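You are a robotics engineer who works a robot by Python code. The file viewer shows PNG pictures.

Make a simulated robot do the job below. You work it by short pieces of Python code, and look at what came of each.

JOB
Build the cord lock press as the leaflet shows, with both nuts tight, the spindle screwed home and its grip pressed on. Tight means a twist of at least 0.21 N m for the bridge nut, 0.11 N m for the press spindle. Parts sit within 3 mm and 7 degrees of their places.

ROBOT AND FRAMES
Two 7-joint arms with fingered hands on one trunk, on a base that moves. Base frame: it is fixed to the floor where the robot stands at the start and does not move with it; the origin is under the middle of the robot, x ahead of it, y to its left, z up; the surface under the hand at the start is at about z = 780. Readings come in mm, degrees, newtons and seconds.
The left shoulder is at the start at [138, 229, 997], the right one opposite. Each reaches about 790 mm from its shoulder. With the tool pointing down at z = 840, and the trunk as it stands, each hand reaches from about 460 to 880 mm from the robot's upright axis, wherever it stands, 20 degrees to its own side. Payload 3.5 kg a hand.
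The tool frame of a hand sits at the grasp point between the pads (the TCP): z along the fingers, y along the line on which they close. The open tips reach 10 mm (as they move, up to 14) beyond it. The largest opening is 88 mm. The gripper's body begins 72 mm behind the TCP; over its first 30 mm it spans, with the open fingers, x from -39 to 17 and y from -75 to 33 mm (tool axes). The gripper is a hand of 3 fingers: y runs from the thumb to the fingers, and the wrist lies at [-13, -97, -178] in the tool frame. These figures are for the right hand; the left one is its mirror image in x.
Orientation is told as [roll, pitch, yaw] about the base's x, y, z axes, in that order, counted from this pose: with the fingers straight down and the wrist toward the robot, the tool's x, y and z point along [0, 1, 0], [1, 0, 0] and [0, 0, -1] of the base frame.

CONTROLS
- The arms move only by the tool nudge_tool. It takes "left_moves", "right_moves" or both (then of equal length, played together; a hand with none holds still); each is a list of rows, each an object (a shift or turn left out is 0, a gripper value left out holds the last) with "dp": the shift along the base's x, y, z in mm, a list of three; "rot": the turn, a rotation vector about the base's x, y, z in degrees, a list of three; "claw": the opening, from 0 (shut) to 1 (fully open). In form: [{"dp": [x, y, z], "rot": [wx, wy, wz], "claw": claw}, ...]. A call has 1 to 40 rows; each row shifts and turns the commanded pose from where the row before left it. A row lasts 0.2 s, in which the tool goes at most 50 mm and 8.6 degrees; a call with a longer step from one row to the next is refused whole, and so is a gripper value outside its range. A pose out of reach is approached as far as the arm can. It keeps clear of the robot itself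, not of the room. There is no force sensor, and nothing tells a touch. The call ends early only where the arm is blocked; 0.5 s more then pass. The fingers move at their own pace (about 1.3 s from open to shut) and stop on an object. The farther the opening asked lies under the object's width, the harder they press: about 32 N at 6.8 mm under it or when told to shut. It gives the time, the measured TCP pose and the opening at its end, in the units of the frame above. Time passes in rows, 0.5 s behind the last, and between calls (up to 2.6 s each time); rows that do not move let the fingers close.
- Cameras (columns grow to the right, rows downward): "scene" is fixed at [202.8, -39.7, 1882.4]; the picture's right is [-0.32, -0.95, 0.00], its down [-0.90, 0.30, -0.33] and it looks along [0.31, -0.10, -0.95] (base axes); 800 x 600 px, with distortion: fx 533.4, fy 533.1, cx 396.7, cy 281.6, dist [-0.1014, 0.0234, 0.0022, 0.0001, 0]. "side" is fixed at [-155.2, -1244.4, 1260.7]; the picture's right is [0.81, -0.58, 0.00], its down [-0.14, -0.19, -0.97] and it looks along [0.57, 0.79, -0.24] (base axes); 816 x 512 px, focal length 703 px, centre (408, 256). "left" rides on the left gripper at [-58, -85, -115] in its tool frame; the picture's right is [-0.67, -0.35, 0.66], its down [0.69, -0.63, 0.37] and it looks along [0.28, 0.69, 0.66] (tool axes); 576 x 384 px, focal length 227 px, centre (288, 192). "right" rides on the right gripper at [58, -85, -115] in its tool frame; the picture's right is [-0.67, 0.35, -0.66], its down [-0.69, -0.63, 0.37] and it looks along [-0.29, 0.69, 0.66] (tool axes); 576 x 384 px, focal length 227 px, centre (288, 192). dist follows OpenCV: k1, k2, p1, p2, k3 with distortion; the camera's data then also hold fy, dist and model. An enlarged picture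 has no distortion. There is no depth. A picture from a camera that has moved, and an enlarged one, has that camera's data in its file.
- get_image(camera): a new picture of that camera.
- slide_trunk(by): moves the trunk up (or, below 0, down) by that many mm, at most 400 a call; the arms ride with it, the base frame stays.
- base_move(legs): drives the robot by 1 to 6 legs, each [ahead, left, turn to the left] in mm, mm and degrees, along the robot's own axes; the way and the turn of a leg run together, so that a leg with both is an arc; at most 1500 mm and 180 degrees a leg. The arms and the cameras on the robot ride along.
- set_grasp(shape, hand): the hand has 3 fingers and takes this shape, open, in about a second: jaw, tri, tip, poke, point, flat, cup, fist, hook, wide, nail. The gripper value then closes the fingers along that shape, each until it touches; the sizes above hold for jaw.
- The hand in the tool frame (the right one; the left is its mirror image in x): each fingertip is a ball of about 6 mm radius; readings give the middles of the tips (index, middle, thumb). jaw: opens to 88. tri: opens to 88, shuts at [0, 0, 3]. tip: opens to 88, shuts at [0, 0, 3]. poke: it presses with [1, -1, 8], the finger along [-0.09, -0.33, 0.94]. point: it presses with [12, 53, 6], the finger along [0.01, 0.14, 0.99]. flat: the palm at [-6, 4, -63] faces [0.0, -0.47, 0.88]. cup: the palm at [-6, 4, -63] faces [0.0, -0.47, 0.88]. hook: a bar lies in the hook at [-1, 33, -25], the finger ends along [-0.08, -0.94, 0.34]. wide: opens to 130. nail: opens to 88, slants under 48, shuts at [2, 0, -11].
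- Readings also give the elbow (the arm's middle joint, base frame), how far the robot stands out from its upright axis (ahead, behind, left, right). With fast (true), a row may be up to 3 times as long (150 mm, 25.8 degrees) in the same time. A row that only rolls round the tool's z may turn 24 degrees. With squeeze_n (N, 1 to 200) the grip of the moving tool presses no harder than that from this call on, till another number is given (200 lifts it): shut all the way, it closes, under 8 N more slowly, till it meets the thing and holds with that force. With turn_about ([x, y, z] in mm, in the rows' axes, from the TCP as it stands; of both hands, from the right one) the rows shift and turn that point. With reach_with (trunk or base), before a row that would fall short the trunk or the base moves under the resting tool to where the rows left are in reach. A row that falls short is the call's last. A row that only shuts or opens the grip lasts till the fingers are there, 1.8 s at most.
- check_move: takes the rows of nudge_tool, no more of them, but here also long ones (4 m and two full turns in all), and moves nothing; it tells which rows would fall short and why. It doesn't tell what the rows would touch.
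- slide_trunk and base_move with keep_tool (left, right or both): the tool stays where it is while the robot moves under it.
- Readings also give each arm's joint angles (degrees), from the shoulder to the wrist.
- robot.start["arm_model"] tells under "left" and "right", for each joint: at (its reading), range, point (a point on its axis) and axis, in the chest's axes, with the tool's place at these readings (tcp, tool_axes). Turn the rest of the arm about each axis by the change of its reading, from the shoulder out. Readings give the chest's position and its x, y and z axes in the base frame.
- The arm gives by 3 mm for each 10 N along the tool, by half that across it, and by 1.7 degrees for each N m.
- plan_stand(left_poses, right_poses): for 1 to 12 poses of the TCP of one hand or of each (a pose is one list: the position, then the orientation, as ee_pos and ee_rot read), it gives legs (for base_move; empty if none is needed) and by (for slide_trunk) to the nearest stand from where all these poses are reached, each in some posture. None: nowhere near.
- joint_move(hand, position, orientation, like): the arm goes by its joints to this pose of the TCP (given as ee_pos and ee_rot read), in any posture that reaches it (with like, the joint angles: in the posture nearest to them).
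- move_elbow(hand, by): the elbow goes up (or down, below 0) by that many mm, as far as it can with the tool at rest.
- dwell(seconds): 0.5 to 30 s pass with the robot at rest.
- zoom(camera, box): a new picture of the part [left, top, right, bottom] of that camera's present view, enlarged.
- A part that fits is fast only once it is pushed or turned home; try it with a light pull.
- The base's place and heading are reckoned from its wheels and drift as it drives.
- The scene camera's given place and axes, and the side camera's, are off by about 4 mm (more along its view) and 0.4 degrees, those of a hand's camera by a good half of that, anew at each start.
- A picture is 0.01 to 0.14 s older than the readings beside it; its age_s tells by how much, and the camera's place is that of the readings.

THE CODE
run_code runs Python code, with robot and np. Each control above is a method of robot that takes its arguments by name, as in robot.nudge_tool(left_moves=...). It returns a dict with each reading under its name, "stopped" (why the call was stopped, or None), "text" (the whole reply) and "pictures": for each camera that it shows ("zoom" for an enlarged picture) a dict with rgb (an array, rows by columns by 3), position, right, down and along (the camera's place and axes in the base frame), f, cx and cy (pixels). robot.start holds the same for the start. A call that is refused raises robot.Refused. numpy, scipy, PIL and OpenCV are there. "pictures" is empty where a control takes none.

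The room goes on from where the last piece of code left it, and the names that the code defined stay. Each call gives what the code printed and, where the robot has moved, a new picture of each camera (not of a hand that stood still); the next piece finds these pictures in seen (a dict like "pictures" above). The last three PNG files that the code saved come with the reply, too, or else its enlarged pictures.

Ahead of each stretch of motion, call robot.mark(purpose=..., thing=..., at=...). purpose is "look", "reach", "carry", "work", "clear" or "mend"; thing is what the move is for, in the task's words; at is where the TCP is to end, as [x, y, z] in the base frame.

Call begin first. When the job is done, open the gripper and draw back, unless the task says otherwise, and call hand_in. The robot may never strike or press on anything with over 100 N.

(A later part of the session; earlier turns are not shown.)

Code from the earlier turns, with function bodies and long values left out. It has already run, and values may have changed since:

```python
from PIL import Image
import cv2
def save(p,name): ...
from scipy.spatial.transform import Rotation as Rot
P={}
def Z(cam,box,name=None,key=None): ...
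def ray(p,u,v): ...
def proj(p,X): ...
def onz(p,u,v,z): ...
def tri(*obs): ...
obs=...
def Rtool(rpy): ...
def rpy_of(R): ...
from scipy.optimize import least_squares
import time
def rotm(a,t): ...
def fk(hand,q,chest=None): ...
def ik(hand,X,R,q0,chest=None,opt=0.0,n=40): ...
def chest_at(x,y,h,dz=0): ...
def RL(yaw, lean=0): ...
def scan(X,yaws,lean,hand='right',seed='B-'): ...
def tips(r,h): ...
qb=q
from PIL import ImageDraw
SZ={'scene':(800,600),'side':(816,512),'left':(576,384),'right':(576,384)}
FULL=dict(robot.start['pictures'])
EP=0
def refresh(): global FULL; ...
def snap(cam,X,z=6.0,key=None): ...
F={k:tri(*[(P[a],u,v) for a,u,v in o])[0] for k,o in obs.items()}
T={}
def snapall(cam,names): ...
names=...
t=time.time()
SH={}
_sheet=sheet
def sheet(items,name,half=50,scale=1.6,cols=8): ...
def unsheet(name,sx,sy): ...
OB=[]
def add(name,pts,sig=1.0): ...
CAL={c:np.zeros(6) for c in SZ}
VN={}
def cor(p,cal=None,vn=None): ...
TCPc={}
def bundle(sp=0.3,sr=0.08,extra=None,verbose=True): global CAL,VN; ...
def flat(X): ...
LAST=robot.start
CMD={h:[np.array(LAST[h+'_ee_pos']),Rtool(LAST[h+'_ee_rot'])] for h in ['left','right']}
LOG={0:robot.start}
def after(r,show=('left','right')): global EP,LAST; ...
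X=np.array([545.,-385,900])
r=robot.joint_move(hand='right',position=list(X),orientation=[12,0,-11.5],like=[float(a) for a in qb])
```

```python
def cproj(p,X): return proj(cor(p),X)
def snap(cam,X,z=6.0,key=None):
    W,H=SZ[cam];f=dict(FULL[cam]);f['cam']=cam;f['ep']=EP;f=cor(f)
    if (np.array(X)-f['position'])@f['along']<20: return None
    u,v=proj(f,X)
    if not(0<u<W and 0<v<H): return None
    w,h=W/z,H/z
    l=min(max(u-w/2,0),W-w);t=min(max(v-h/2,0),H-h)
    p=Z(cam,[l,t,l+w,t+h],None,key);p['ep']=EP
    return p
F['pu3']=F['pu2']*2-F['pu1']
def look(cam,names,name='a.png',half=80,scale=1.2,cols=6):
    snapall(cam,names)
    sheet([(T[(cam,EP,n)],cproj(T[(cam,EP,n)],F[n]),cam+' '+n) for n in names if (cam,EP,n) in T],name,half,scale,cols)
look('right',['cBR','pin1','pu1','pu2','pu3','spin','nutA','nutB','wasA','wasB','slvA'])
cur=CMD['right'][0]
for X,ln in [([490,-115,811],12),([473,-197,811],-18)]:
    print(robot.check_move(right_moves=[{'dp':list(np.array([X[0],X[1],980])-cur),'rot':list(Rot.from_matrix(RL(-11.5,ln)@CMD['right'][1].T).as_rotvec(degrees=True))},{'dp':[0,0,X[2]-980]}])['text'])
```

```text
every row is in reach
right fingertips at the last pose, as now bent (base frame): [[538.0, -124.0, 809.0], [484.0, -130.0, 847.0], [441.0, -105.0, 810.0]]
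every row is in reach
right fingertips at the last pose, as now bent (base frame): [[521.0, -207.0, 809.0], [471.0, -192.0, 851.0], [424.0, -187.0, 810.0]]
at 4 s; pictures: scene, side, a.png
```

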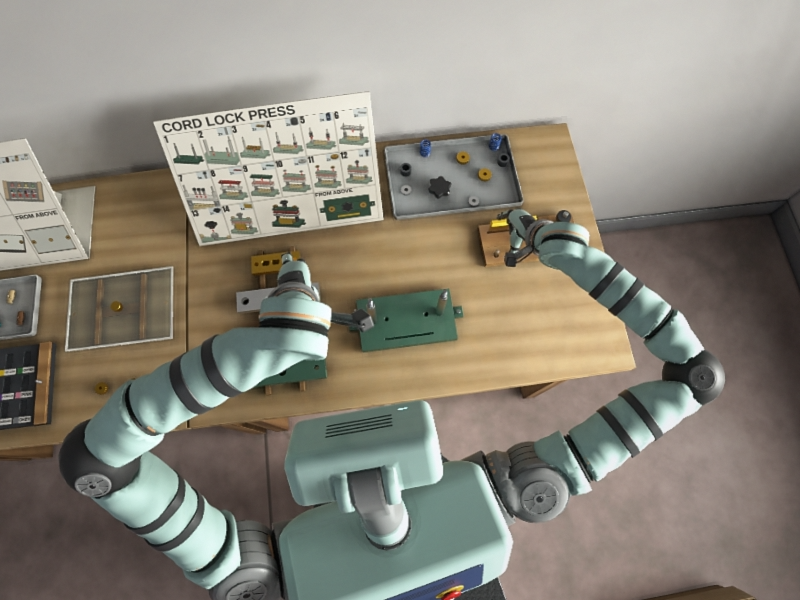

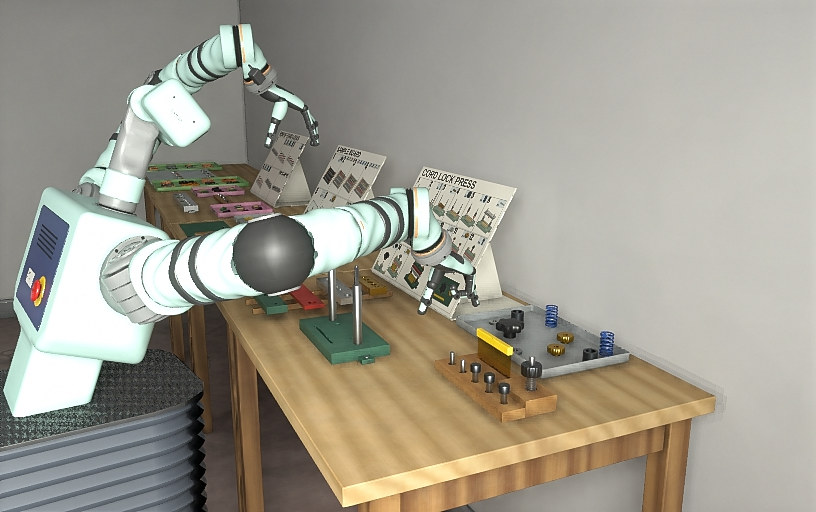

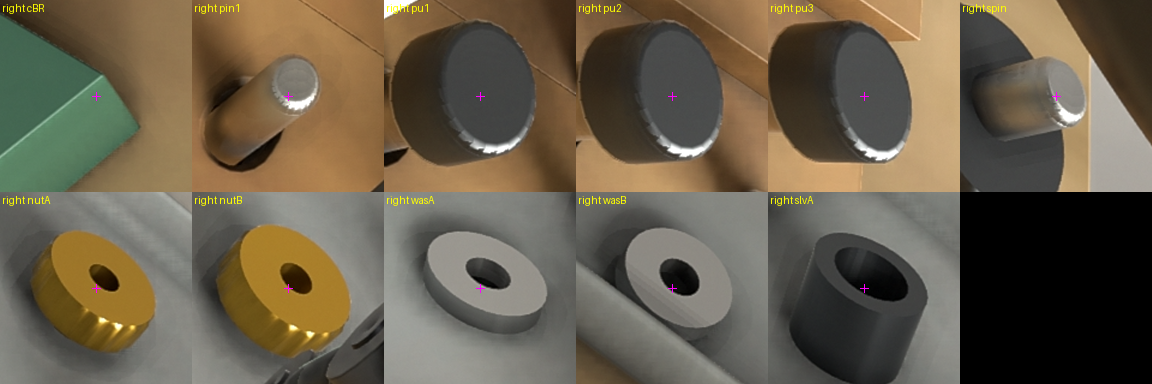

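```python
for k in P: P[k].setdefault('ep',0)
add('a.png',[(104,75),(296,80),(490,84),(680,88),(871,88),(1067,90),(104,278),(296,278),(488,273),(679,277),(871,273)],sig=1.5)
OB.append(dict(p=P['Srack'],u=641.5,v=311,n='pu3',sig=1.5));OB.append(dict(p=P['Dtr'],u=313.5,v=345,n='pu3',sig=1.5))
bundle(extra=flat)
def ctri(*o): return tri(*[(cor(P[a] if isinstance(a,str) else a),u,v) for a,u,v in o])
def conz(p,u,v,z): return onz(cor(P[p] if isinstance(p,str) else p),u,v,z)
print('guard',ctri(('Srack',163,199),('Dtr',221,141),('R0rack',248,40)),ctri(('Srack',435,166),('Dtr',336,210),('R0rack',343,160)))
print('rack FL',ctri(('Srack',123,455),('Dtr',60,257),('R0rack',97,109)))
print('rack FR',ctri(('Srack',706,382),('Dtr',305,449)))
print('rack BR hi',ctri(('Srack',687,270),('Dtr',394,407)))
print('slot',conz('Srack',133,262,796),conz('Srack',406,231,796))
print('pinhole',conz('Srack',188,398,796),conz('Srack',287,386,796))
```

```text
scene [ 1.11 -1.26  2.73  0.27  0.08  0.03] [1.77 1.69 2.2  0.07 0.09 0.09]
side [-2.16  2.09 -0.06 -0.1   0.27 -0.13] [2.13 1.86 2.55 0.06 0.1  0.07]
left [ 1.6  -1.32 -1.61 -0.06  0.08 -0.05] [1.25 1.29 1.83 0.11 0.1  0.1 ]
right [ 2.24  0.13 -0.52  0.1   0.09 -0.05] [1.26 1.12 1.75 0.09 0.09 0.09]
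('left', 0) [-0.   -0.06 -0.01 -0.    0.01  0.01]
('right', 0) [ 0.31  0.05  0.34  0.05 -0.12 -0.02]
('right', 1) [-0.3   0.02 -0.3  -0.04  0.1   0.05]
scene 0 rms 0.49 []
side 0 rms 0.55 [('cFL', [-2.7, -0.1])]
left 0 rms 0.35 []
right 0 rms 0.45 []
right 1 rms 0.37 []
cBL [550.08 -70.05 800.32] [1.64 1.28 1.76]
cBR [ 511.38 -265.52  800.32] [1.52 1.2  1.76]
cFL [442.03 -48.92 800.3 ] [1.59 1.27 1.76]
cFR [ 403.95 -244.19  800.31] [1.5  1.19 1.76]
holeL [ 490.1  -116.99  800.31] [1.56 1.21 1.76]
holeR [ 473.41 -199.37  800.32] [1.51 1.18 1.76]
nutA [ 807.46 -413.06  800.01] [1.78 1.42 1.82]
nutB [ 748.39 -444.69  800.  ] [1.7  1.4  1.82]
pin1 [ 552.61 -391.12  817.79] [1.51 1.25 1.73]
pin2 [ 545.13 -427.47  817.8 ] [1.52 1.28 1.73]
postL [495.53 -89.46 944.05] [1.57 1.22 1.65]
postR [ 467.96 -226.88  944.05] [1.51 1.18 1.65]
pu1 [ 537.39 -467.4   825.91] [1.5  1.3  1.71]
pu2 [ 529.15 -508.47  825.92] [1.5  1.33 1.71]
pu3 [ 521.04 -549.5   825.53] [1.51 1.42 1.75]
scrR [ 460.19 -267.84  790.96] [1.51 1.21 1.78]
slvA [ 819.95 -274.29  805.2 ] [1.83 1.39 1.82]
slvB [ 771.52 -502.24  805.18] [1.75 1.46 1.82]
spin [ 573.14 -552.96  859.23] [1.52 1.38 1.69]
wasA [ 772.21 -258.61  790.05] [1.77 1.36 1.81]
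wasB [ 695.44 -396.9   790.05] [1.65 1.34 1.81]
guard (array([ 606.809, -395.812,  848.707]), [1.18, 0.43, 1.37]) (array([ 587.764, -491.558,  849.312]), [0.64, 0.45, 1.05])
rack FL (array([ 537.312, -361.737,  795.346]), [1.18, 1.48, 2.21])
rack FR (array([ 495.708, -573.191,  796.747]), [0.11, 0.11])
rack BR hi (array([ 535.896, -581.065,  806.465]), [0.05, 0.05])
slot [ 608.072 -392.941  796.   ] [ 587.159 -493.969  796.   ]
pinhole [ 551.084 -391.583  796.   ] [ 543.835 -427.696  796.   ]
at 4 s; pictures: none, as the robot has not moved
```

```python
def rv(Ra,Rb): return np.degrees(cv2.Rodrigues(Rb@Ra.T)[0].ravel())
def mkrows(h,wps):
    # wps: (pos,R or None,claw or None,mm per row[,deg per row])
    p,R=CMD[h];p=p.copy();rows=[]
    for w in wps:
        X=np.array(w[0],float) if w[0] is not None else p;R2=R if w[1] is None else w[1]
        d=X-p;a=rv(R,R2);wm=w[4] if len(w)>4 else 8.0
        n=max(1,int(np.ceil(max(np.linalg.norm(d)/w[3],np.linalg.norm(a)/wm)-1e-6)))
        for i in range(n):
            row={'dp':[float(x) for x in d/n],'rot':[float(x) for x in a/n]}
            if w[2] is not None: row['claw']=float(w[2])
            rows.append(row)
        p,R=X,R2
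    return rows,[p,R]
def go(right=None,left=None,check=False,**kw):
    a={};end={}
    for h,w in (('right',right),('left',left)):
        if w: a[h+'_moves'],end[h]=mkrows(h,w)
    n=max(len(v) for v in a.values())
    for v in a.values():
        while len(v)<n: v.append({'dp':[0,0,0]})
    if check:
        t=robot.check_move(**a)['text'];print(n,'rows:',t.split('\nright fing')[0].split('\nleft fing')[0]);return 'every row is in reach' in t
    r=robot.nudge_tool(**a,**kw)
    for h in end: CMD[h]=end[h]
    after(r,list(end))
    if r['stopped'] or 'short' in r['text']: print(r['text'])
    return r
def op(mm): return mm/88.
Rp=RL(-11.5,12)
W=dict(right=[(F['pin1']+[-1,0,12],Rp,op(26),14)],left=[([500,250,1010],RL(-45),None,40)])
if go(**W,check=True):
    go(**W)
    look('right',['pin1','pin2','pu1','cBR','wasA','wasB','nutA'],'a.png')
    look('left',['postL','postR','holeL','holeR','cFL','cBL','cBR','cFR','wasA','nutA','slvA'],'b.png')
    save(snap('right',F['pin1'],3),'c.png')
```

```text
7 rows: every row is in reach
EP 2 t 6.6 stopped None
right [ 551.  -390.6  830.1] [ 12.   -0.1 -11.4] err [-0.61  0.52  0.31] [-0.02 -0.1   0.1 ] w 24.9 
   tips [[0.3, 18.4, 3.0], [-7.2, -2.8, -39.0], [-0.3, -19.7, 3.0]] q [-44.5, 109.5, 60.1, 110.7, 95.4, -49.7, 66.4]
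left [ 499.5  249.9 1010.5] [  0.    0.1 -45.1] err [-0.5 -0.1  0.5] [ 0.07  0.07 -0.1 ] w 88.0 
   tips [[-5.1, 48.5, 1.7], [9.7, 50.5, 3.0], [-0.4, -49.5, 0.9]] q [103.8, 98.9, -46.8, 113.3, 142.2, -89.2, 29.1]
at 7 s; pictures: scene, right, left, side, a.png, b.png, c.png
```

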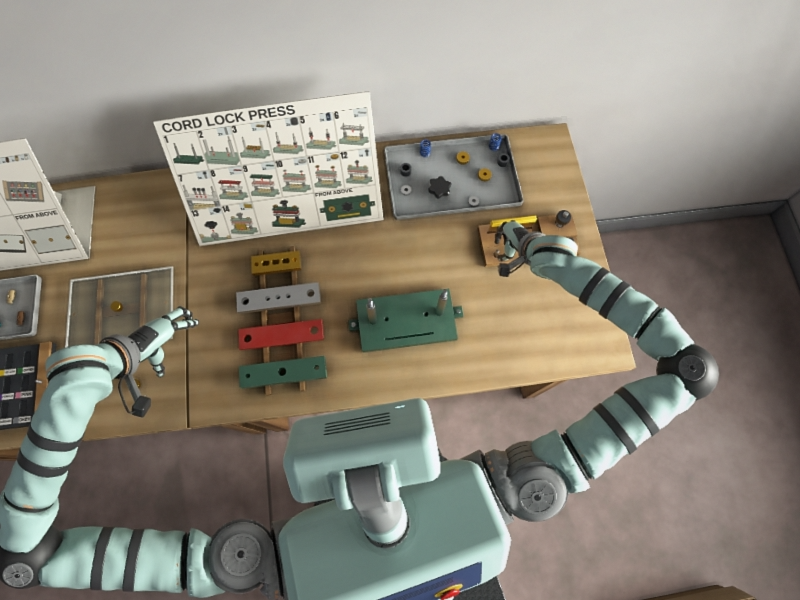

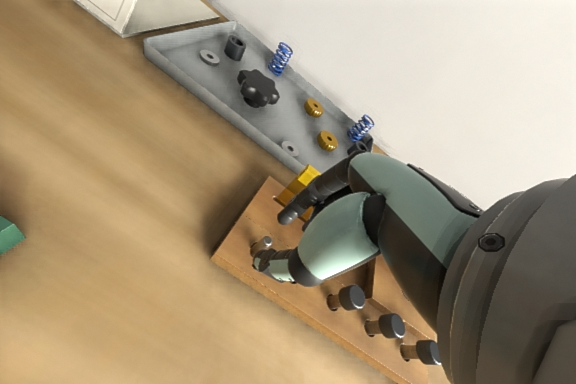

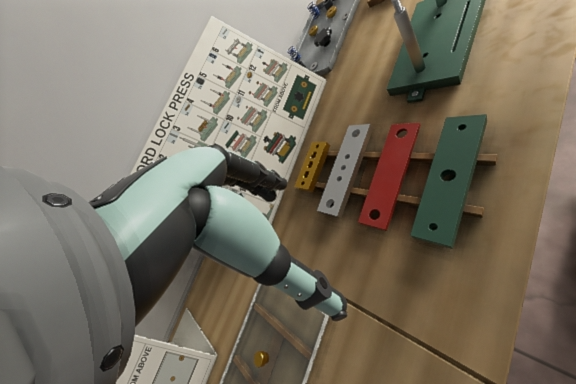

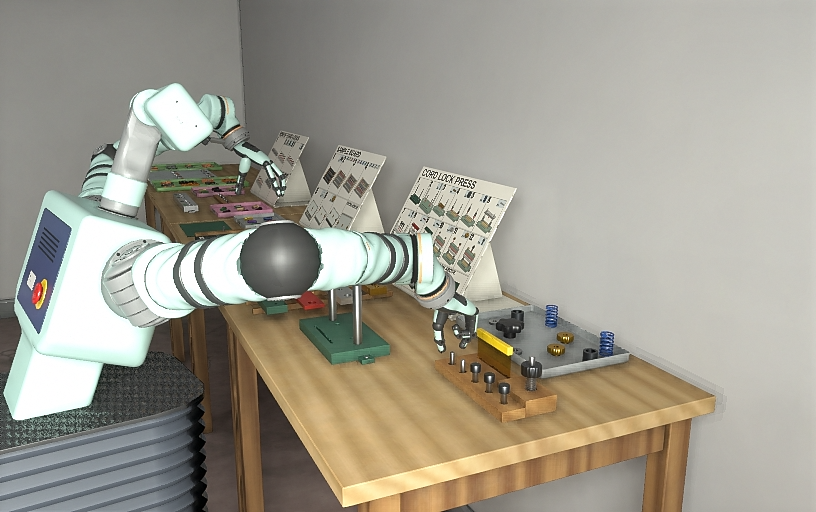

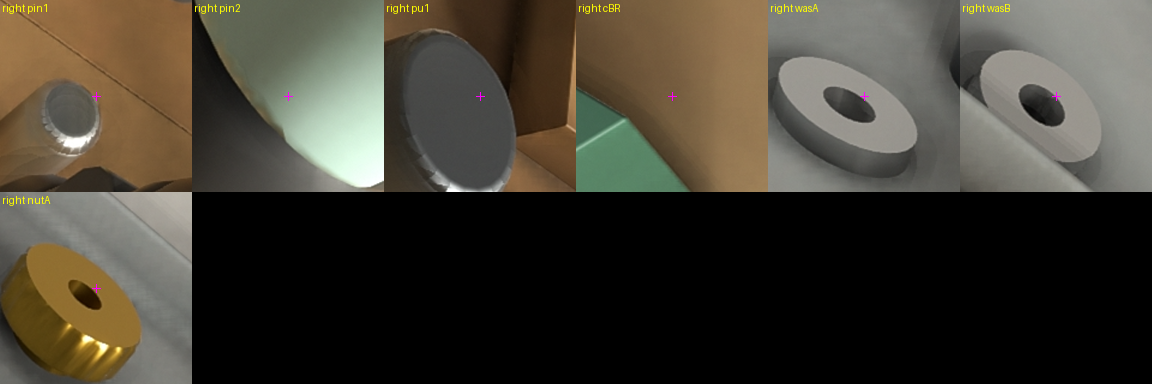

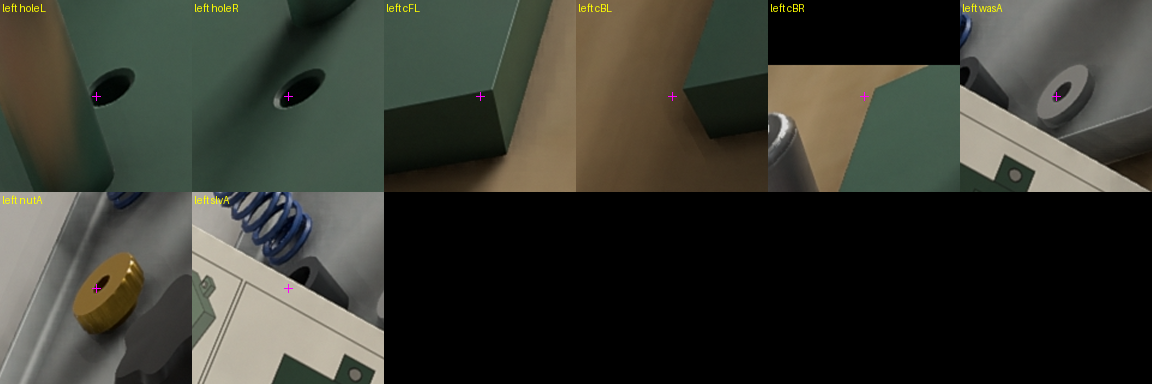

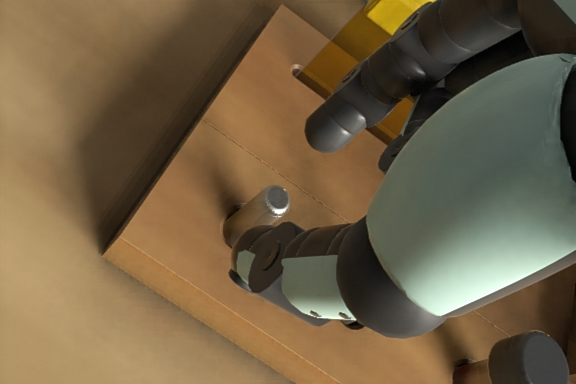

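```python
add('a.png',[(71,111),(459,111),(627,119),(849,104),(1041,105),(85,295)],sig=1.5)
add('b.png',[(112,88),(300,88),(492,90),(683,89),(875,89),(1062,93),(102,284)],sig=1.2)
bundle(extra=flat)
def sphere(p,X,r=6.,n=40):
    q=cor(p);d=X-q['position'];d=d/np.linalg.norm(d);a=np.cross(d,q['right']);a/=np.linalg.norm(a);b=np.cross(d,a)
    t=np.linspace(0,2*np.pi,n,endpoint=False)[:,None];return proj(q,X+r*(a*np.cos(t)+b*np.sin(t)))
def circ(p,X,r,n=36,N=None):
    t=np.linspace(0,2*np.pi,n,endpoint=False)[:,None]
    a,b=np.array([1.,0,0]),np.array([0,1.,0])
    if N is not None: a=np.cross(b,N);a/=np.linalg.norm(a);b=np.cross(N,a)
    return proj(cor(p),np.array(X)+r*(a*np.cos(t)+b*np.sin(t)))
def tipsheet(name='a.png',hand='right',cams=('right','side','scene'),ix=(0,2)):
    it=[];tp=tips(LAST,hand)
    for c in cams:
        for i in ix:
            p=snap(c,tp[i])
            if p is not None: it.append((p,cproj(p,tp[i]),f'{c} tip{i}',[sphere(p,tp[i])]))
    sheet(it,name,half=80,scale=2,cols=4)
tipsheet()
```

```text
scene [ 0.58 -0.36  1.79  0.22  0.04 -0.08] [1.67 1.45 2.07 0.07 0.08 0.08]
side [-1.65  1.12  0.11 -0.12  0.15 -0.08] [2.08 1.73 2.48 0.06 0.08 0.06]
left [ 1.06  0.43 -2.32 -0.15  0.04 -0.11] [1.07 0.9  1.51 0.09 0.08 0.09]
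right [ 1.88 -0.94 -1.71  0.12 -0.01 -0.11] [1.04 1.07 1.37 0.08 0.08 0.08]
('left', 0) [-0.01 -0.08 -0.05  0.    0.03 -0.  ]
('left', 2) [ 0.03  0.06  0.03 -0.02 -0.01  0.02]
('right', 0) [ 0.05  0.16  0.14  0.02 -0.09  0.01]
('right', 1) [-1.14  0.44 -1.05 -0.    0.17  0.06]
('right', 2) [ 0.8  -0.84  0.56 -0.01 -0.04 -0.03]
scene 0 rms 0.57 [('cFL', [0.2, -2.6])]
side 0 rms 0.47 []
left 0 rms 0.49 []
right 0 rms 0.39 []
right 1 rms 0.46 []
right 2 rms 0.31 []
left 2 rms 0.77 []
cBL [548.26 -68.21 800.67] [0.92 0.78 1.43]
cBR [ 510.01 -263.61  800.63] [0.98 0.86 1.43]
cFL [440.52 -47.23 800.62] [0.98 0.81 1.43]
cFR [ 402.53 -242.54  800.65] [1.01 0.89 1.43]
holeL [ 488.41 -115.26  800.65] [0.94 0.79 1.43]
holeR [ 472.03 -197.62  800.64] [0.96 0.83 1.44]
nutA [ 806.47 -410.76  799.82] [1.13 1.02 1.52]
nutB [ 747.48 -442.47  799.81] [1.11 1.04 1.52]
pin1 [ 551.57 -389.17  817.88] [1.02 0.96 1.44]
pin2 [ 544.15 -425.62  817.89] [1.05 1.01 1.44]
postL [493.88 -87.73 944.54] [0.93 0.78 1.39]
postR [ 466.57 -225.16  944.54] [0.97 0.85 1.39]
pu1 [ 536.5  -465.55  826.02] [1.05 1.05 1.43]
pu2 [ 528.32 -506.7   826.03] [1.09 1.09 1.43]
pu3 [ 520.27 -547.75  825.67] [1.13 1.21 1.48]
scrR [ 458.81 -266.1   791.26] [1.   0.9  1.46]
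slvA [ 818.72 -271.9   805.03] [1.09 0.92 1.53]
slvB [ 770.73 -500.01  805.01] [1.19 1.12 1.53]
spin [ 572.45 -551.11  859.3 ] [1.11 1.14 1.43]
wasA [ 770.95 -256.29  789.92] [1.02 0.89 1.5 ]
wasB [ 694.41 -394.75  789.92] [1.06 0.98 1.5 ]
at 7 s; pictures: a.png
```

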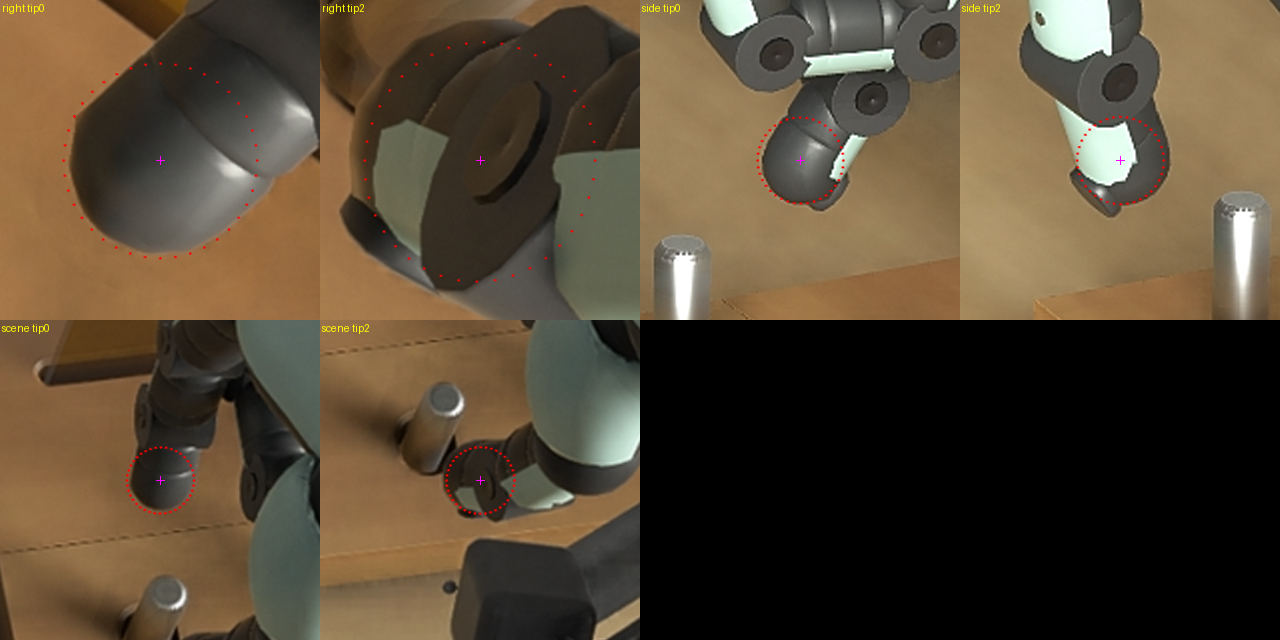

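```python
def implied(p):
    A=np.array([p['right'],p['down'],p['along']]).T;return p['position']+A@TCPc[p['cam']]
print(implied(T[('right',1,'pin1')]),LOG[1]['right_ee_pos'])
print(implied(T[('right',2,'pin1')]),LOG[2]['right_ee_pos'],CMD['right'][0])
r=robot.get_image(camera='right');print(r['text'][:1500]);print(implied(dict(r['pictures']['right'],cam='right')))
print(robot.check_move(right_moves=[{'dp':[0,0,0]}])['text'])
print(tips(LAST,'right'))
for e in (1,2):
    L=LOG[e];x,rr,_,_=fk('right',L['right_joint angles'],(np.array(L['chest position']),np.array(L['chest axes'])));print(x,x-L['right_ee_pos'],L['chest position'],L['robot x, y, heading'])
```

```text
[ 548.832 -386.824  901.177] [546.3, -385.6, 901.0]
[ 551.187 -389.021  830.331] [551.0, -390.6, 830.1] [ 551.61  -391.118  829.791]
taken
[ 551.187 -389.021  830.331]
every row is in reach
right fingertips at the last pose, as now bent (base frame): [[569.0, -394.0, 827.0], [546.0, -405.0, 866.0], [532.0, -386.0, 827.0]]
[[ 569.223 -393.339  827.26 ]
 [ 545.198 -404.886  866.746]
 [ 531.759 -386.383  827.069]]
[ 544.077 -385.181  903.819] [-2.223  0.419  2.819] [82.2, -1.4, 987.7] [1.8, 0.5, -0.0]
[ 548.415 -390.18   833.9  ] [-2.585  0.42   3.8  ] [85.3, -1.4, 979.7] [1.7, 0.5, -0.0]
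at 7 s; pictures: scene, side
```

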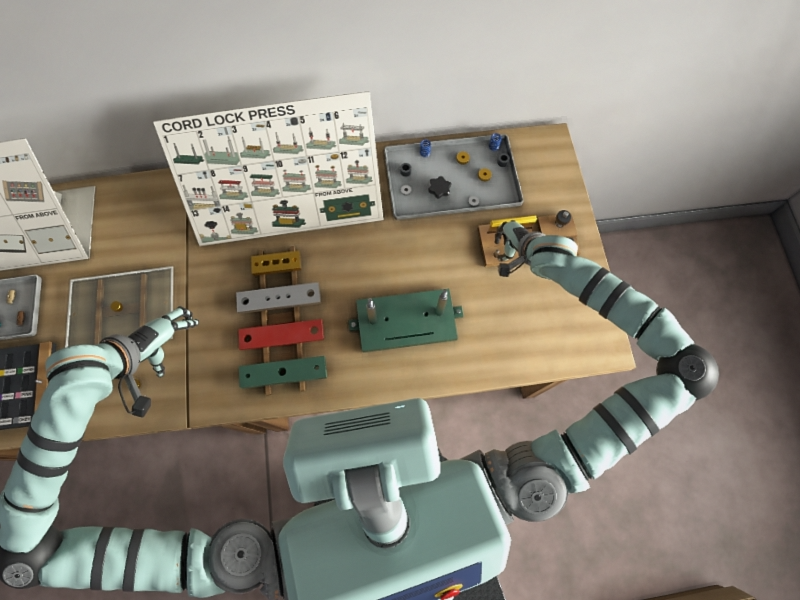

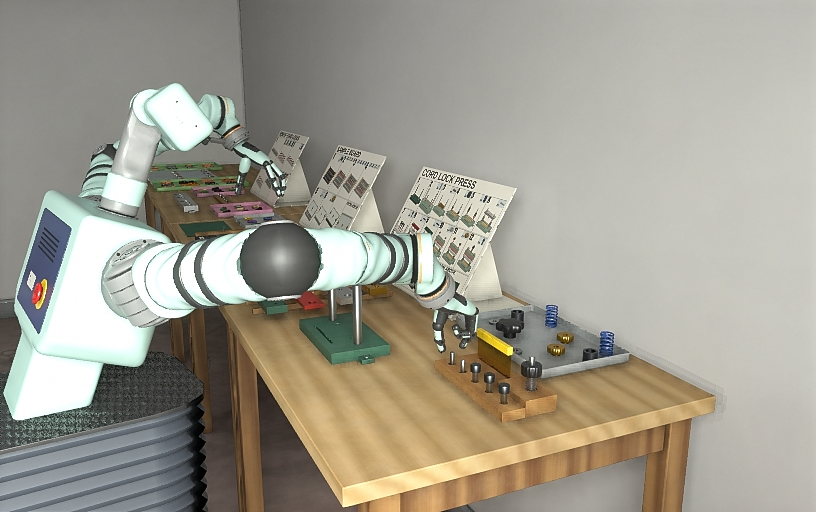

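```python
MOUNT={}
for h in ['left','right']:
    ts=[];Rs=[]
    for e in LOG:
        ps=[p for k,p in T.items() if k[0]==h and k[1]==e]
        if not ps: continue
        p=ps[0];R=Rtool(LOG[e][h+'_ee_rot']);A=np.array([p['right'],p['down'],p['along']]).T
        ts.append(R.T@(p['position']-LOG[e][h+'_ee_pos']));Rs.append(R.T@A);print(h,e,ts[-1],rv(Rs[0],Rs[-1]))
    MOUNT[h]=(np.mean(ts,0),Rot.from_matrix(np.array(Rs)).mean().as_matrix())
def pose(h,e=None,vn=None):
    e=EP if e is None else e
    X=np.array(LOG[e][h+'_ee_pos'],float);R=Rtool(LOG[e][h+'_ee_rot'])
    d=(VN if vn is None else vn).get((h,e))
    if d is not None: X=X+d[:3];R=cv2.Rodrigues(np.radians(d[3:]))[0]@R
    return X,R
def cor(p,cal=None,vn=None):
    c=p['cam'];d=(cal or CAL)[c]
    if c in MOUNT:
        X,R=pose(c,p['ep'],vn);pos=X+R@MOUNT[c][0];A=R@MOUNT[c][1]
    else: pos=p['position'];A=np.array([p['right'],p['down'],p['along']]).T
    pos=pos+A@d[:3];A2=A@cv2.Rodrigues(np.radians(d[3:]))[0]
    q=dict(p);q.update(position=pos,right=A2[:,0],down=A2[:,1],along=A2[:,2]);return q
# index fingertip seen from three cameras
add('a.png',[(162,163),(803,162),(160,481)],sig=1.0)
for o in OB[-3:]: o['n']='tip_right_2_0';o['sig']=2.0 if o['p']['cam']=='right' else 1.0
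F['tip_right_2_0']=tips(LAST,'right')[0]
def flat2(X):
    r=list(flat(X))
    for n in X:
        if n.startswith('tip_'):
            _,h,e,i=n.split('_');r+=list((X[n]-tips(LOG[int(e)],h)[int(i)])/0.4)
    return np.array(r)
bundle(sp=0.35,sr=0.08,extra=flat2)
```

```text
left 0 [ -59.2    -85.7   -114.654] [0. 0. 0.]
left 2 [ -59.474  -84.737 -114.652] [-0.057  0.084 -0.156]
right 0 [  58.699  -87.499 -113.845] [0. 0. 0.]
right 1 [  58.019  -84.518 -114.375] [0.092 0.074 0.074]
right 2 [  60.377  -87.405 -113.888] [ 0.107 -0.021  0.022]
scene [ 0.39 -0.3   1.8   0.21  0.04 -0.1 ] [1.58 1.39 1.64 0.07 0.08 0.08]
side [-1.76  0.56  0.9  -0.14  0.13 -0.09] [1.73 1.37 1.8  0.06 0.08 0.06]
left [ 0.82  0.79 -2.73 -0.17  0.04 -0.12] [0.77 0.76 1.05 0.09 0.08 0.09]
right [ 1.23 -1.25 -2.07  0.13  0.04 -0.18] [0.58 0.57 0.68 0.08 0.08 0.08]
('left', 0) [-0.19 -0.17 -0.1  -0.01  0.06 -0.06]
('left', 2) [ 0.21  0.02  0.09 -0.03 -0.04  0.1 ]
('right', 0) [-0.32  0.05  0.23  0.03 -0.09  0.03]
('right', 1) [ 0.24 -0.54 -1.22 -0.06  0.1   0.  ]
('right', 2) [ 0.08  0.41  0.6   0.04 -0.01  0.01]
scene 0 rms 0.55 []
side 0 rms 0.48 []
left 0 rms 0.49 []
right 0 rms 0.42 []
right 1 rms 0.39 []
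right 2 rms 0.19 []
left 2 rms 0.79 [('holeL', [-2.5, 0.5])]
cBL [548.02 -67.79 800.83] [0.56 0.52 0.53]
cBR [ 509.82 -263.2   800.8 ] [0.46 0.44 0.53]
cFL [440.25 -46.83 800.79] [0.62 0.57 0.54]
cFR [ 402.43 -242.07  800.82] [0.53 0.5  0.53]
holeL [ 488.21 -114.84  800.82] [0.54 0.49 0.53]
holeR [ 471.84 -197.2   800.82] [0.5  0.47 0.53]
nutA [ 806.27 -410.06  800.08] [0.6  0.55 0.57]
nutB [ 747.32 -441.79  800.07] [0.57 0.53 0.57]
pin1 [ 551.4  -388.57  818.14] [0.45 0.44 0.5 ]
pin2 [ 544.05 -425.03  818.15] [0.5  0.49 0.5 ]
postL [493.65 -87.38 944.77] [0.57 0.51 0.56]
postR [ 466.42 -224.65  944.77] [0.49 0.46 0.55]
pu1 [ 536.4  -464.92  826.28] [0.47 0.48 0.49]
pu2 [ 528.23 -506.08  826.29] [0.51 0.52 0.49]
pu3 [ 520.15 -547.15  826.01] [0.57 0.67 0.65]
scrR [ 458.67 -265.63  791.5 ] [0.52 0.49 0.59]
slvA [ 818.41 -271.26  805.23] [0.64 0.55 0.59]
slvB [ 770.58 -499.3   805.21] [0.65 0.6  0.59]
spin [ 572.36 -550.48  859.63] [0.54 0.56 0.52]
tip_right_2_0 [ 569.19 -393.12  827.21] [0.37 0.39 0.39]
wasA [ 770.66 -255.69  790.12] [0.57 0.51 0.55]
wasB [ 694.25 -394.14  790.13] [0.51 0.48 0.55]
at 7 s; pictures: none, as the robot has not moved
```

```python
def err(h): return pose(h)[0]-CMD[h][0]
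e=err('right');print(e)
G=F['pin1']+[0,0,-5]-Rp@np.array([0,-0.5,3])-0.7*e
go(right=[(G+[0,0,8],None,None,8),(G,None,None,5),(None,None,0,5)],squeeze_n=20)
save(snap('side',F['pin1']),'a.png');save(snap('right',F['pin1'],4),'b.png')
```

```text
[-0.526  0.932  0.909]
EP 3 t 9.1 stopped None
right [ 552.  -389.4  815.3] [ 12.   -0.1 -11.4] err [-0.13  0.54 -0.14] [-0.02 -0.1   0.1 ] w 4.5 
   tips [[1.6, 6.8, 3.0], [-6.6, -2.5, -43.5], [-0.8, -7.0, 2.0]] q [-45.5, 110.5, 58.3, 110.8, 92.4, -46.6, 67.6]
at 9 s; pictures: scene, right, side, a.png, b.png
```

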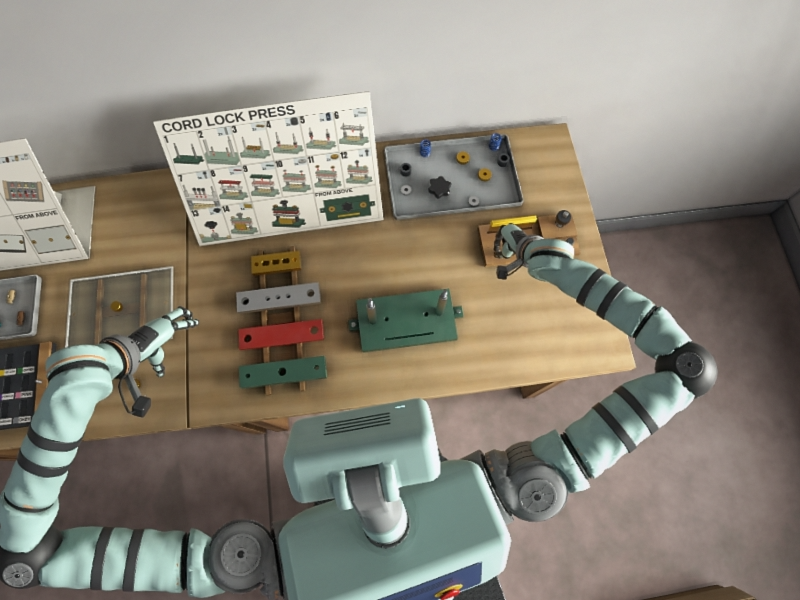

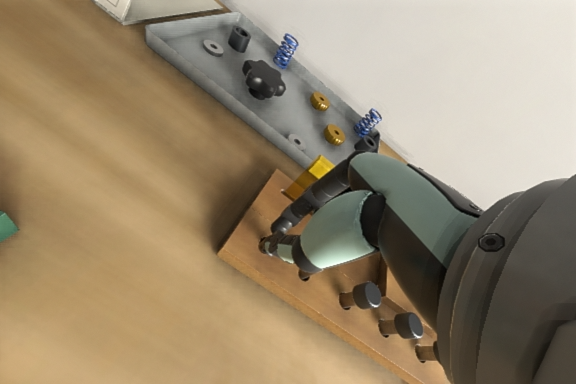

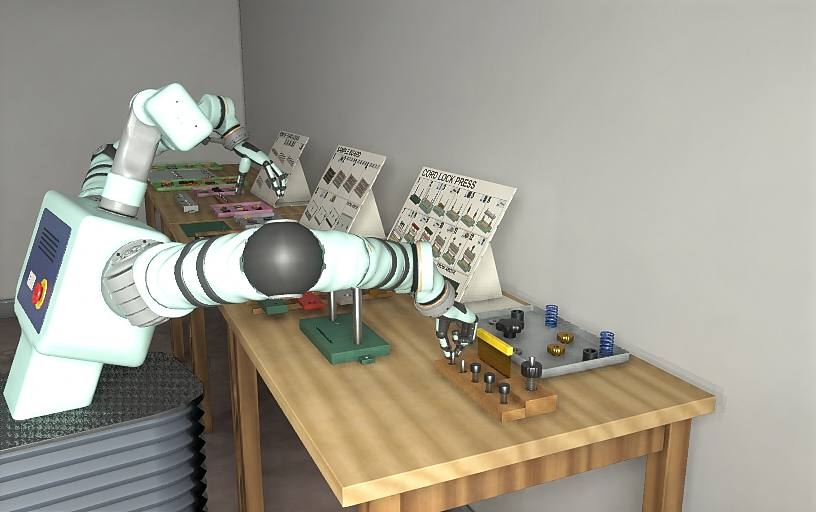

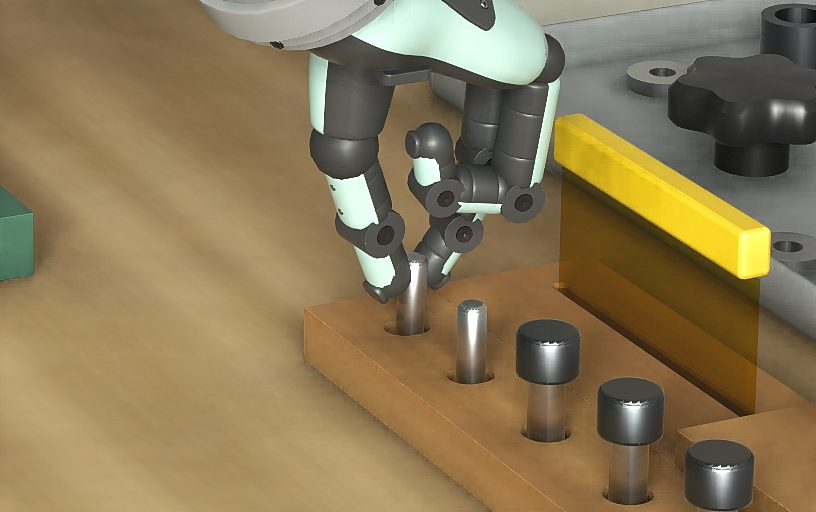

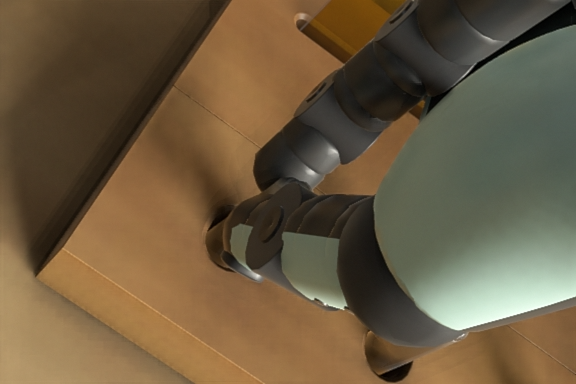

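```python
tp=tips(LAST,'right');it=[]
for c in ['side','scene','right']:
    p=snap(c,F['pin1']);it.append((p,cproj(p,F['pin1']+[0,0,-8]),c+' x',[sphere(p,tp[0]),sphere(p,tp[2]),circ(p,F['pin1'],4,16)]))
sheet(it,'a.png',half=80,scale=2.6,cols=3)
```

```text
at 9 s; pictures: a.png
```

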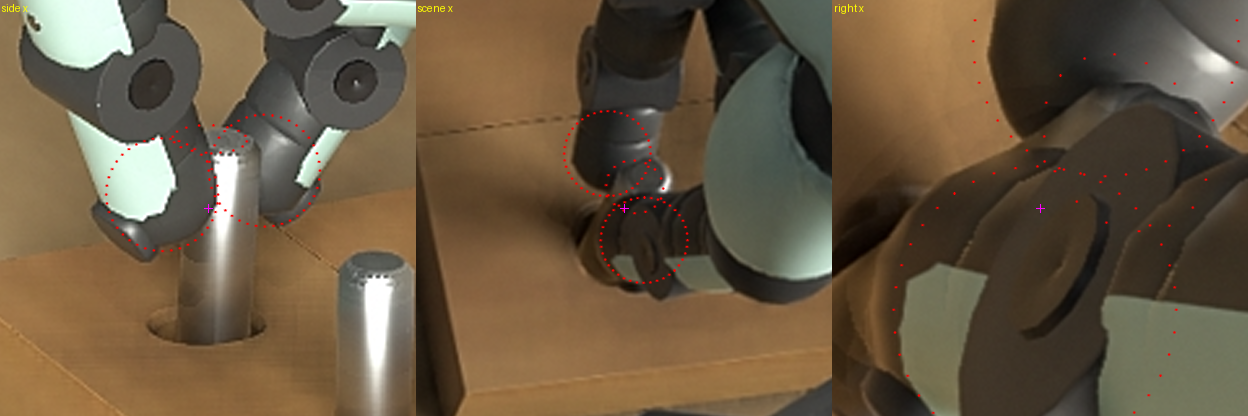

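```python
def frame():
    global C,EX,EY,YAW
    C=(F['postL']+F['postR']+F['holeL']+F['holeR'])/4;C[2]=F['holeL'][2]
    d=F['postL']-F['postR'];d[2]=0;EY=d/np.linalg.norm(d);EX=np.array([EY[1],-EY[0],0]);YAW=np.degrees(np.arctan2(EX[1],EX[0]))
frame();print(C,YAW)
UP=np.array([0,0,1.])
def at(X,z): return np.array([X[0],X[1],z],float)
p0=CMD['right'][0];H=at(F['holeL']+(p0-F['pin1']),843)
robot.mark(purpose='carry',thing='dowel pin',at=[float(a) for a in at(H,818)])
W=dict(right=[(p0+8*UP,None,None,8),(p0+35*UP,None,None,14),(p0+[-3,15,90],None,None,35),(np.array([535,-320,955.]),None,None,40),(np.array([515,-235,972.]),None,None,45),(at(H-22*EY+8*EX,968),None,None,40),(at(H-14*EY,930),None,None,30),(at(H-4*EY,865),None,None,30),(H,None,None,12)])
if go(**W,check=True):
    go(**W)
    save(snap('side',F['holeL']+20*UP),'a.png');save(snap('right',F['holeL']+10*UP,4),'b.png');save(snap('left',F['holeL']+20*UP),'c.png')
```

```text
[ 480.029 -156.016  800.818] -11.21679455742397
19 rows: every row is in reach
EP 4 t 14.1 stopped None
right [ 490.7 -115.9  841.8] [ 11.9  -0.1 -11.4] err [ 1.76  0.3  -1.2 ] [-0.12 -0.08  0.1 ] w 0.0 
   tips [[3.8, -9.5, -1.8], [-7.3, -0.5, -47.4], [-4.8, 5.9, -1.8]] q [-37.6, 145.4, 70.0, 132.2, 88.2, -74.9, 136.8]
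at 14 s; pictures: scene, right, side, a.png, b.png, c.png
```

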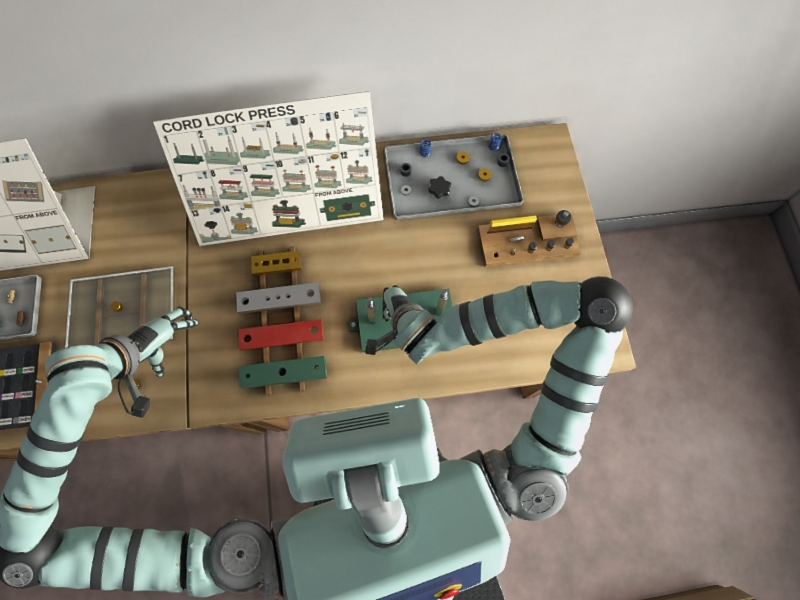

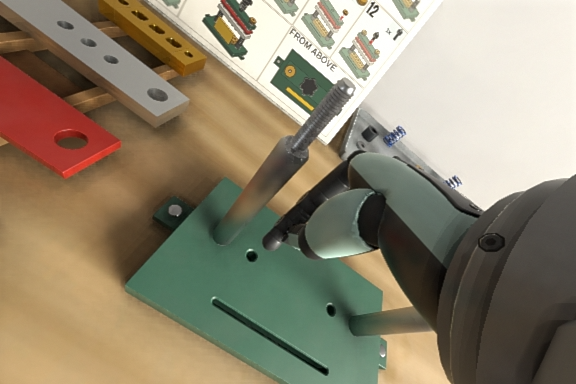

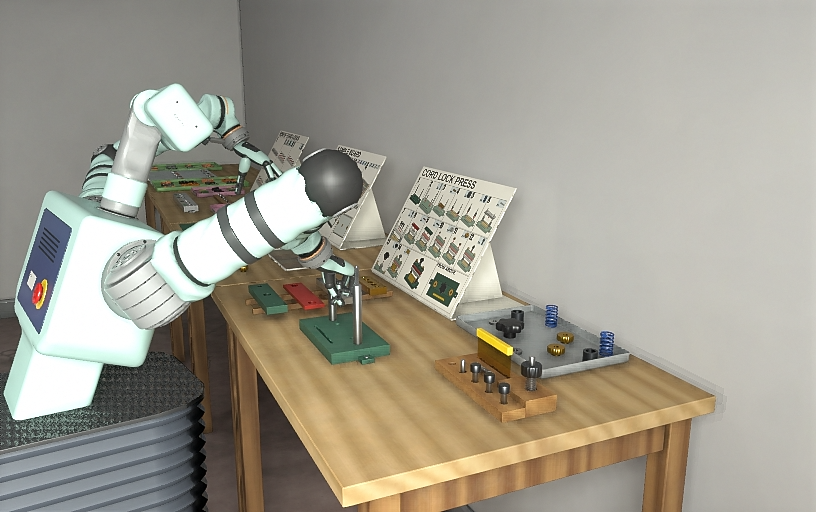

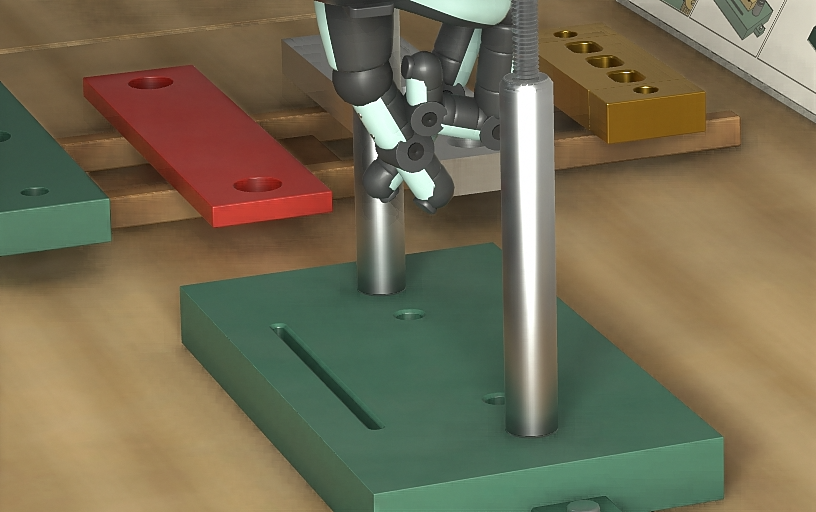

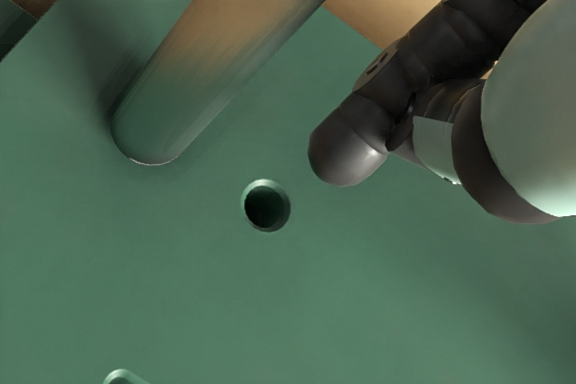

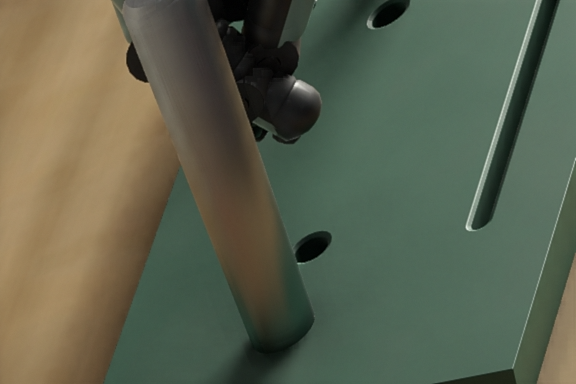

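```python
X=np.array([570,-440,800.])
save(snap('scene',X,key='Sp'),'a.png');save(snap('side',X,key='Dp'),'b.png')
```

```text
at 14 s; pictures: a.png, b.png
```

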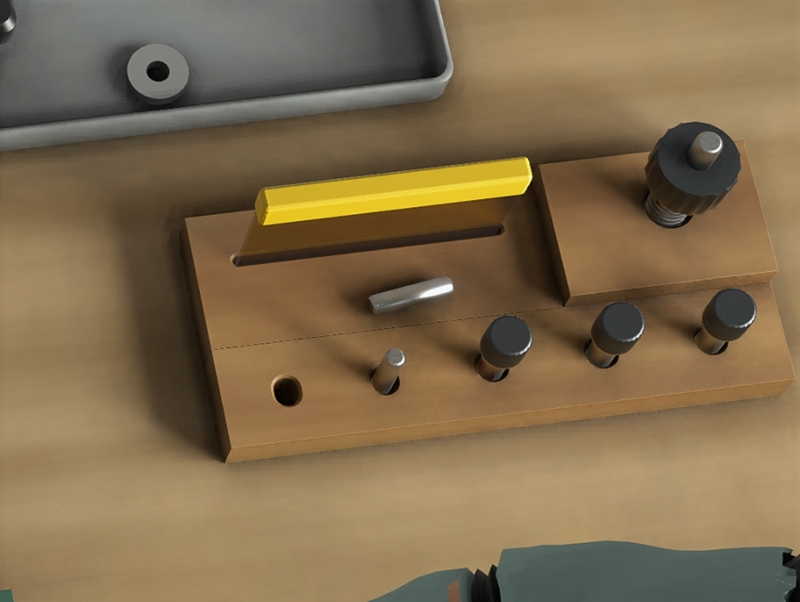

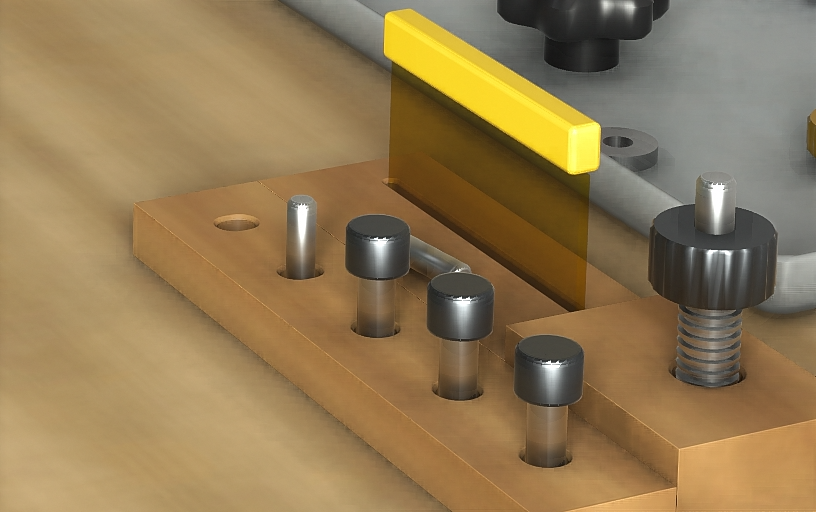

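```python
look('right',['holeL','holeR','postL','cFL','cBL','scrR'],'a.png',half=100,scale=1.5,cols=3)
tipsheet('b.png',cams=('right','side','left'),ix=(0,))
print(conz('Sp',371,304,800),conz('Sp',453,285,800))
```

```text
[ 572.825 -431.35   800.   ] [ 570.182 -463.655  800.   ]
at 14 s; pictures: a.png, b.png
```

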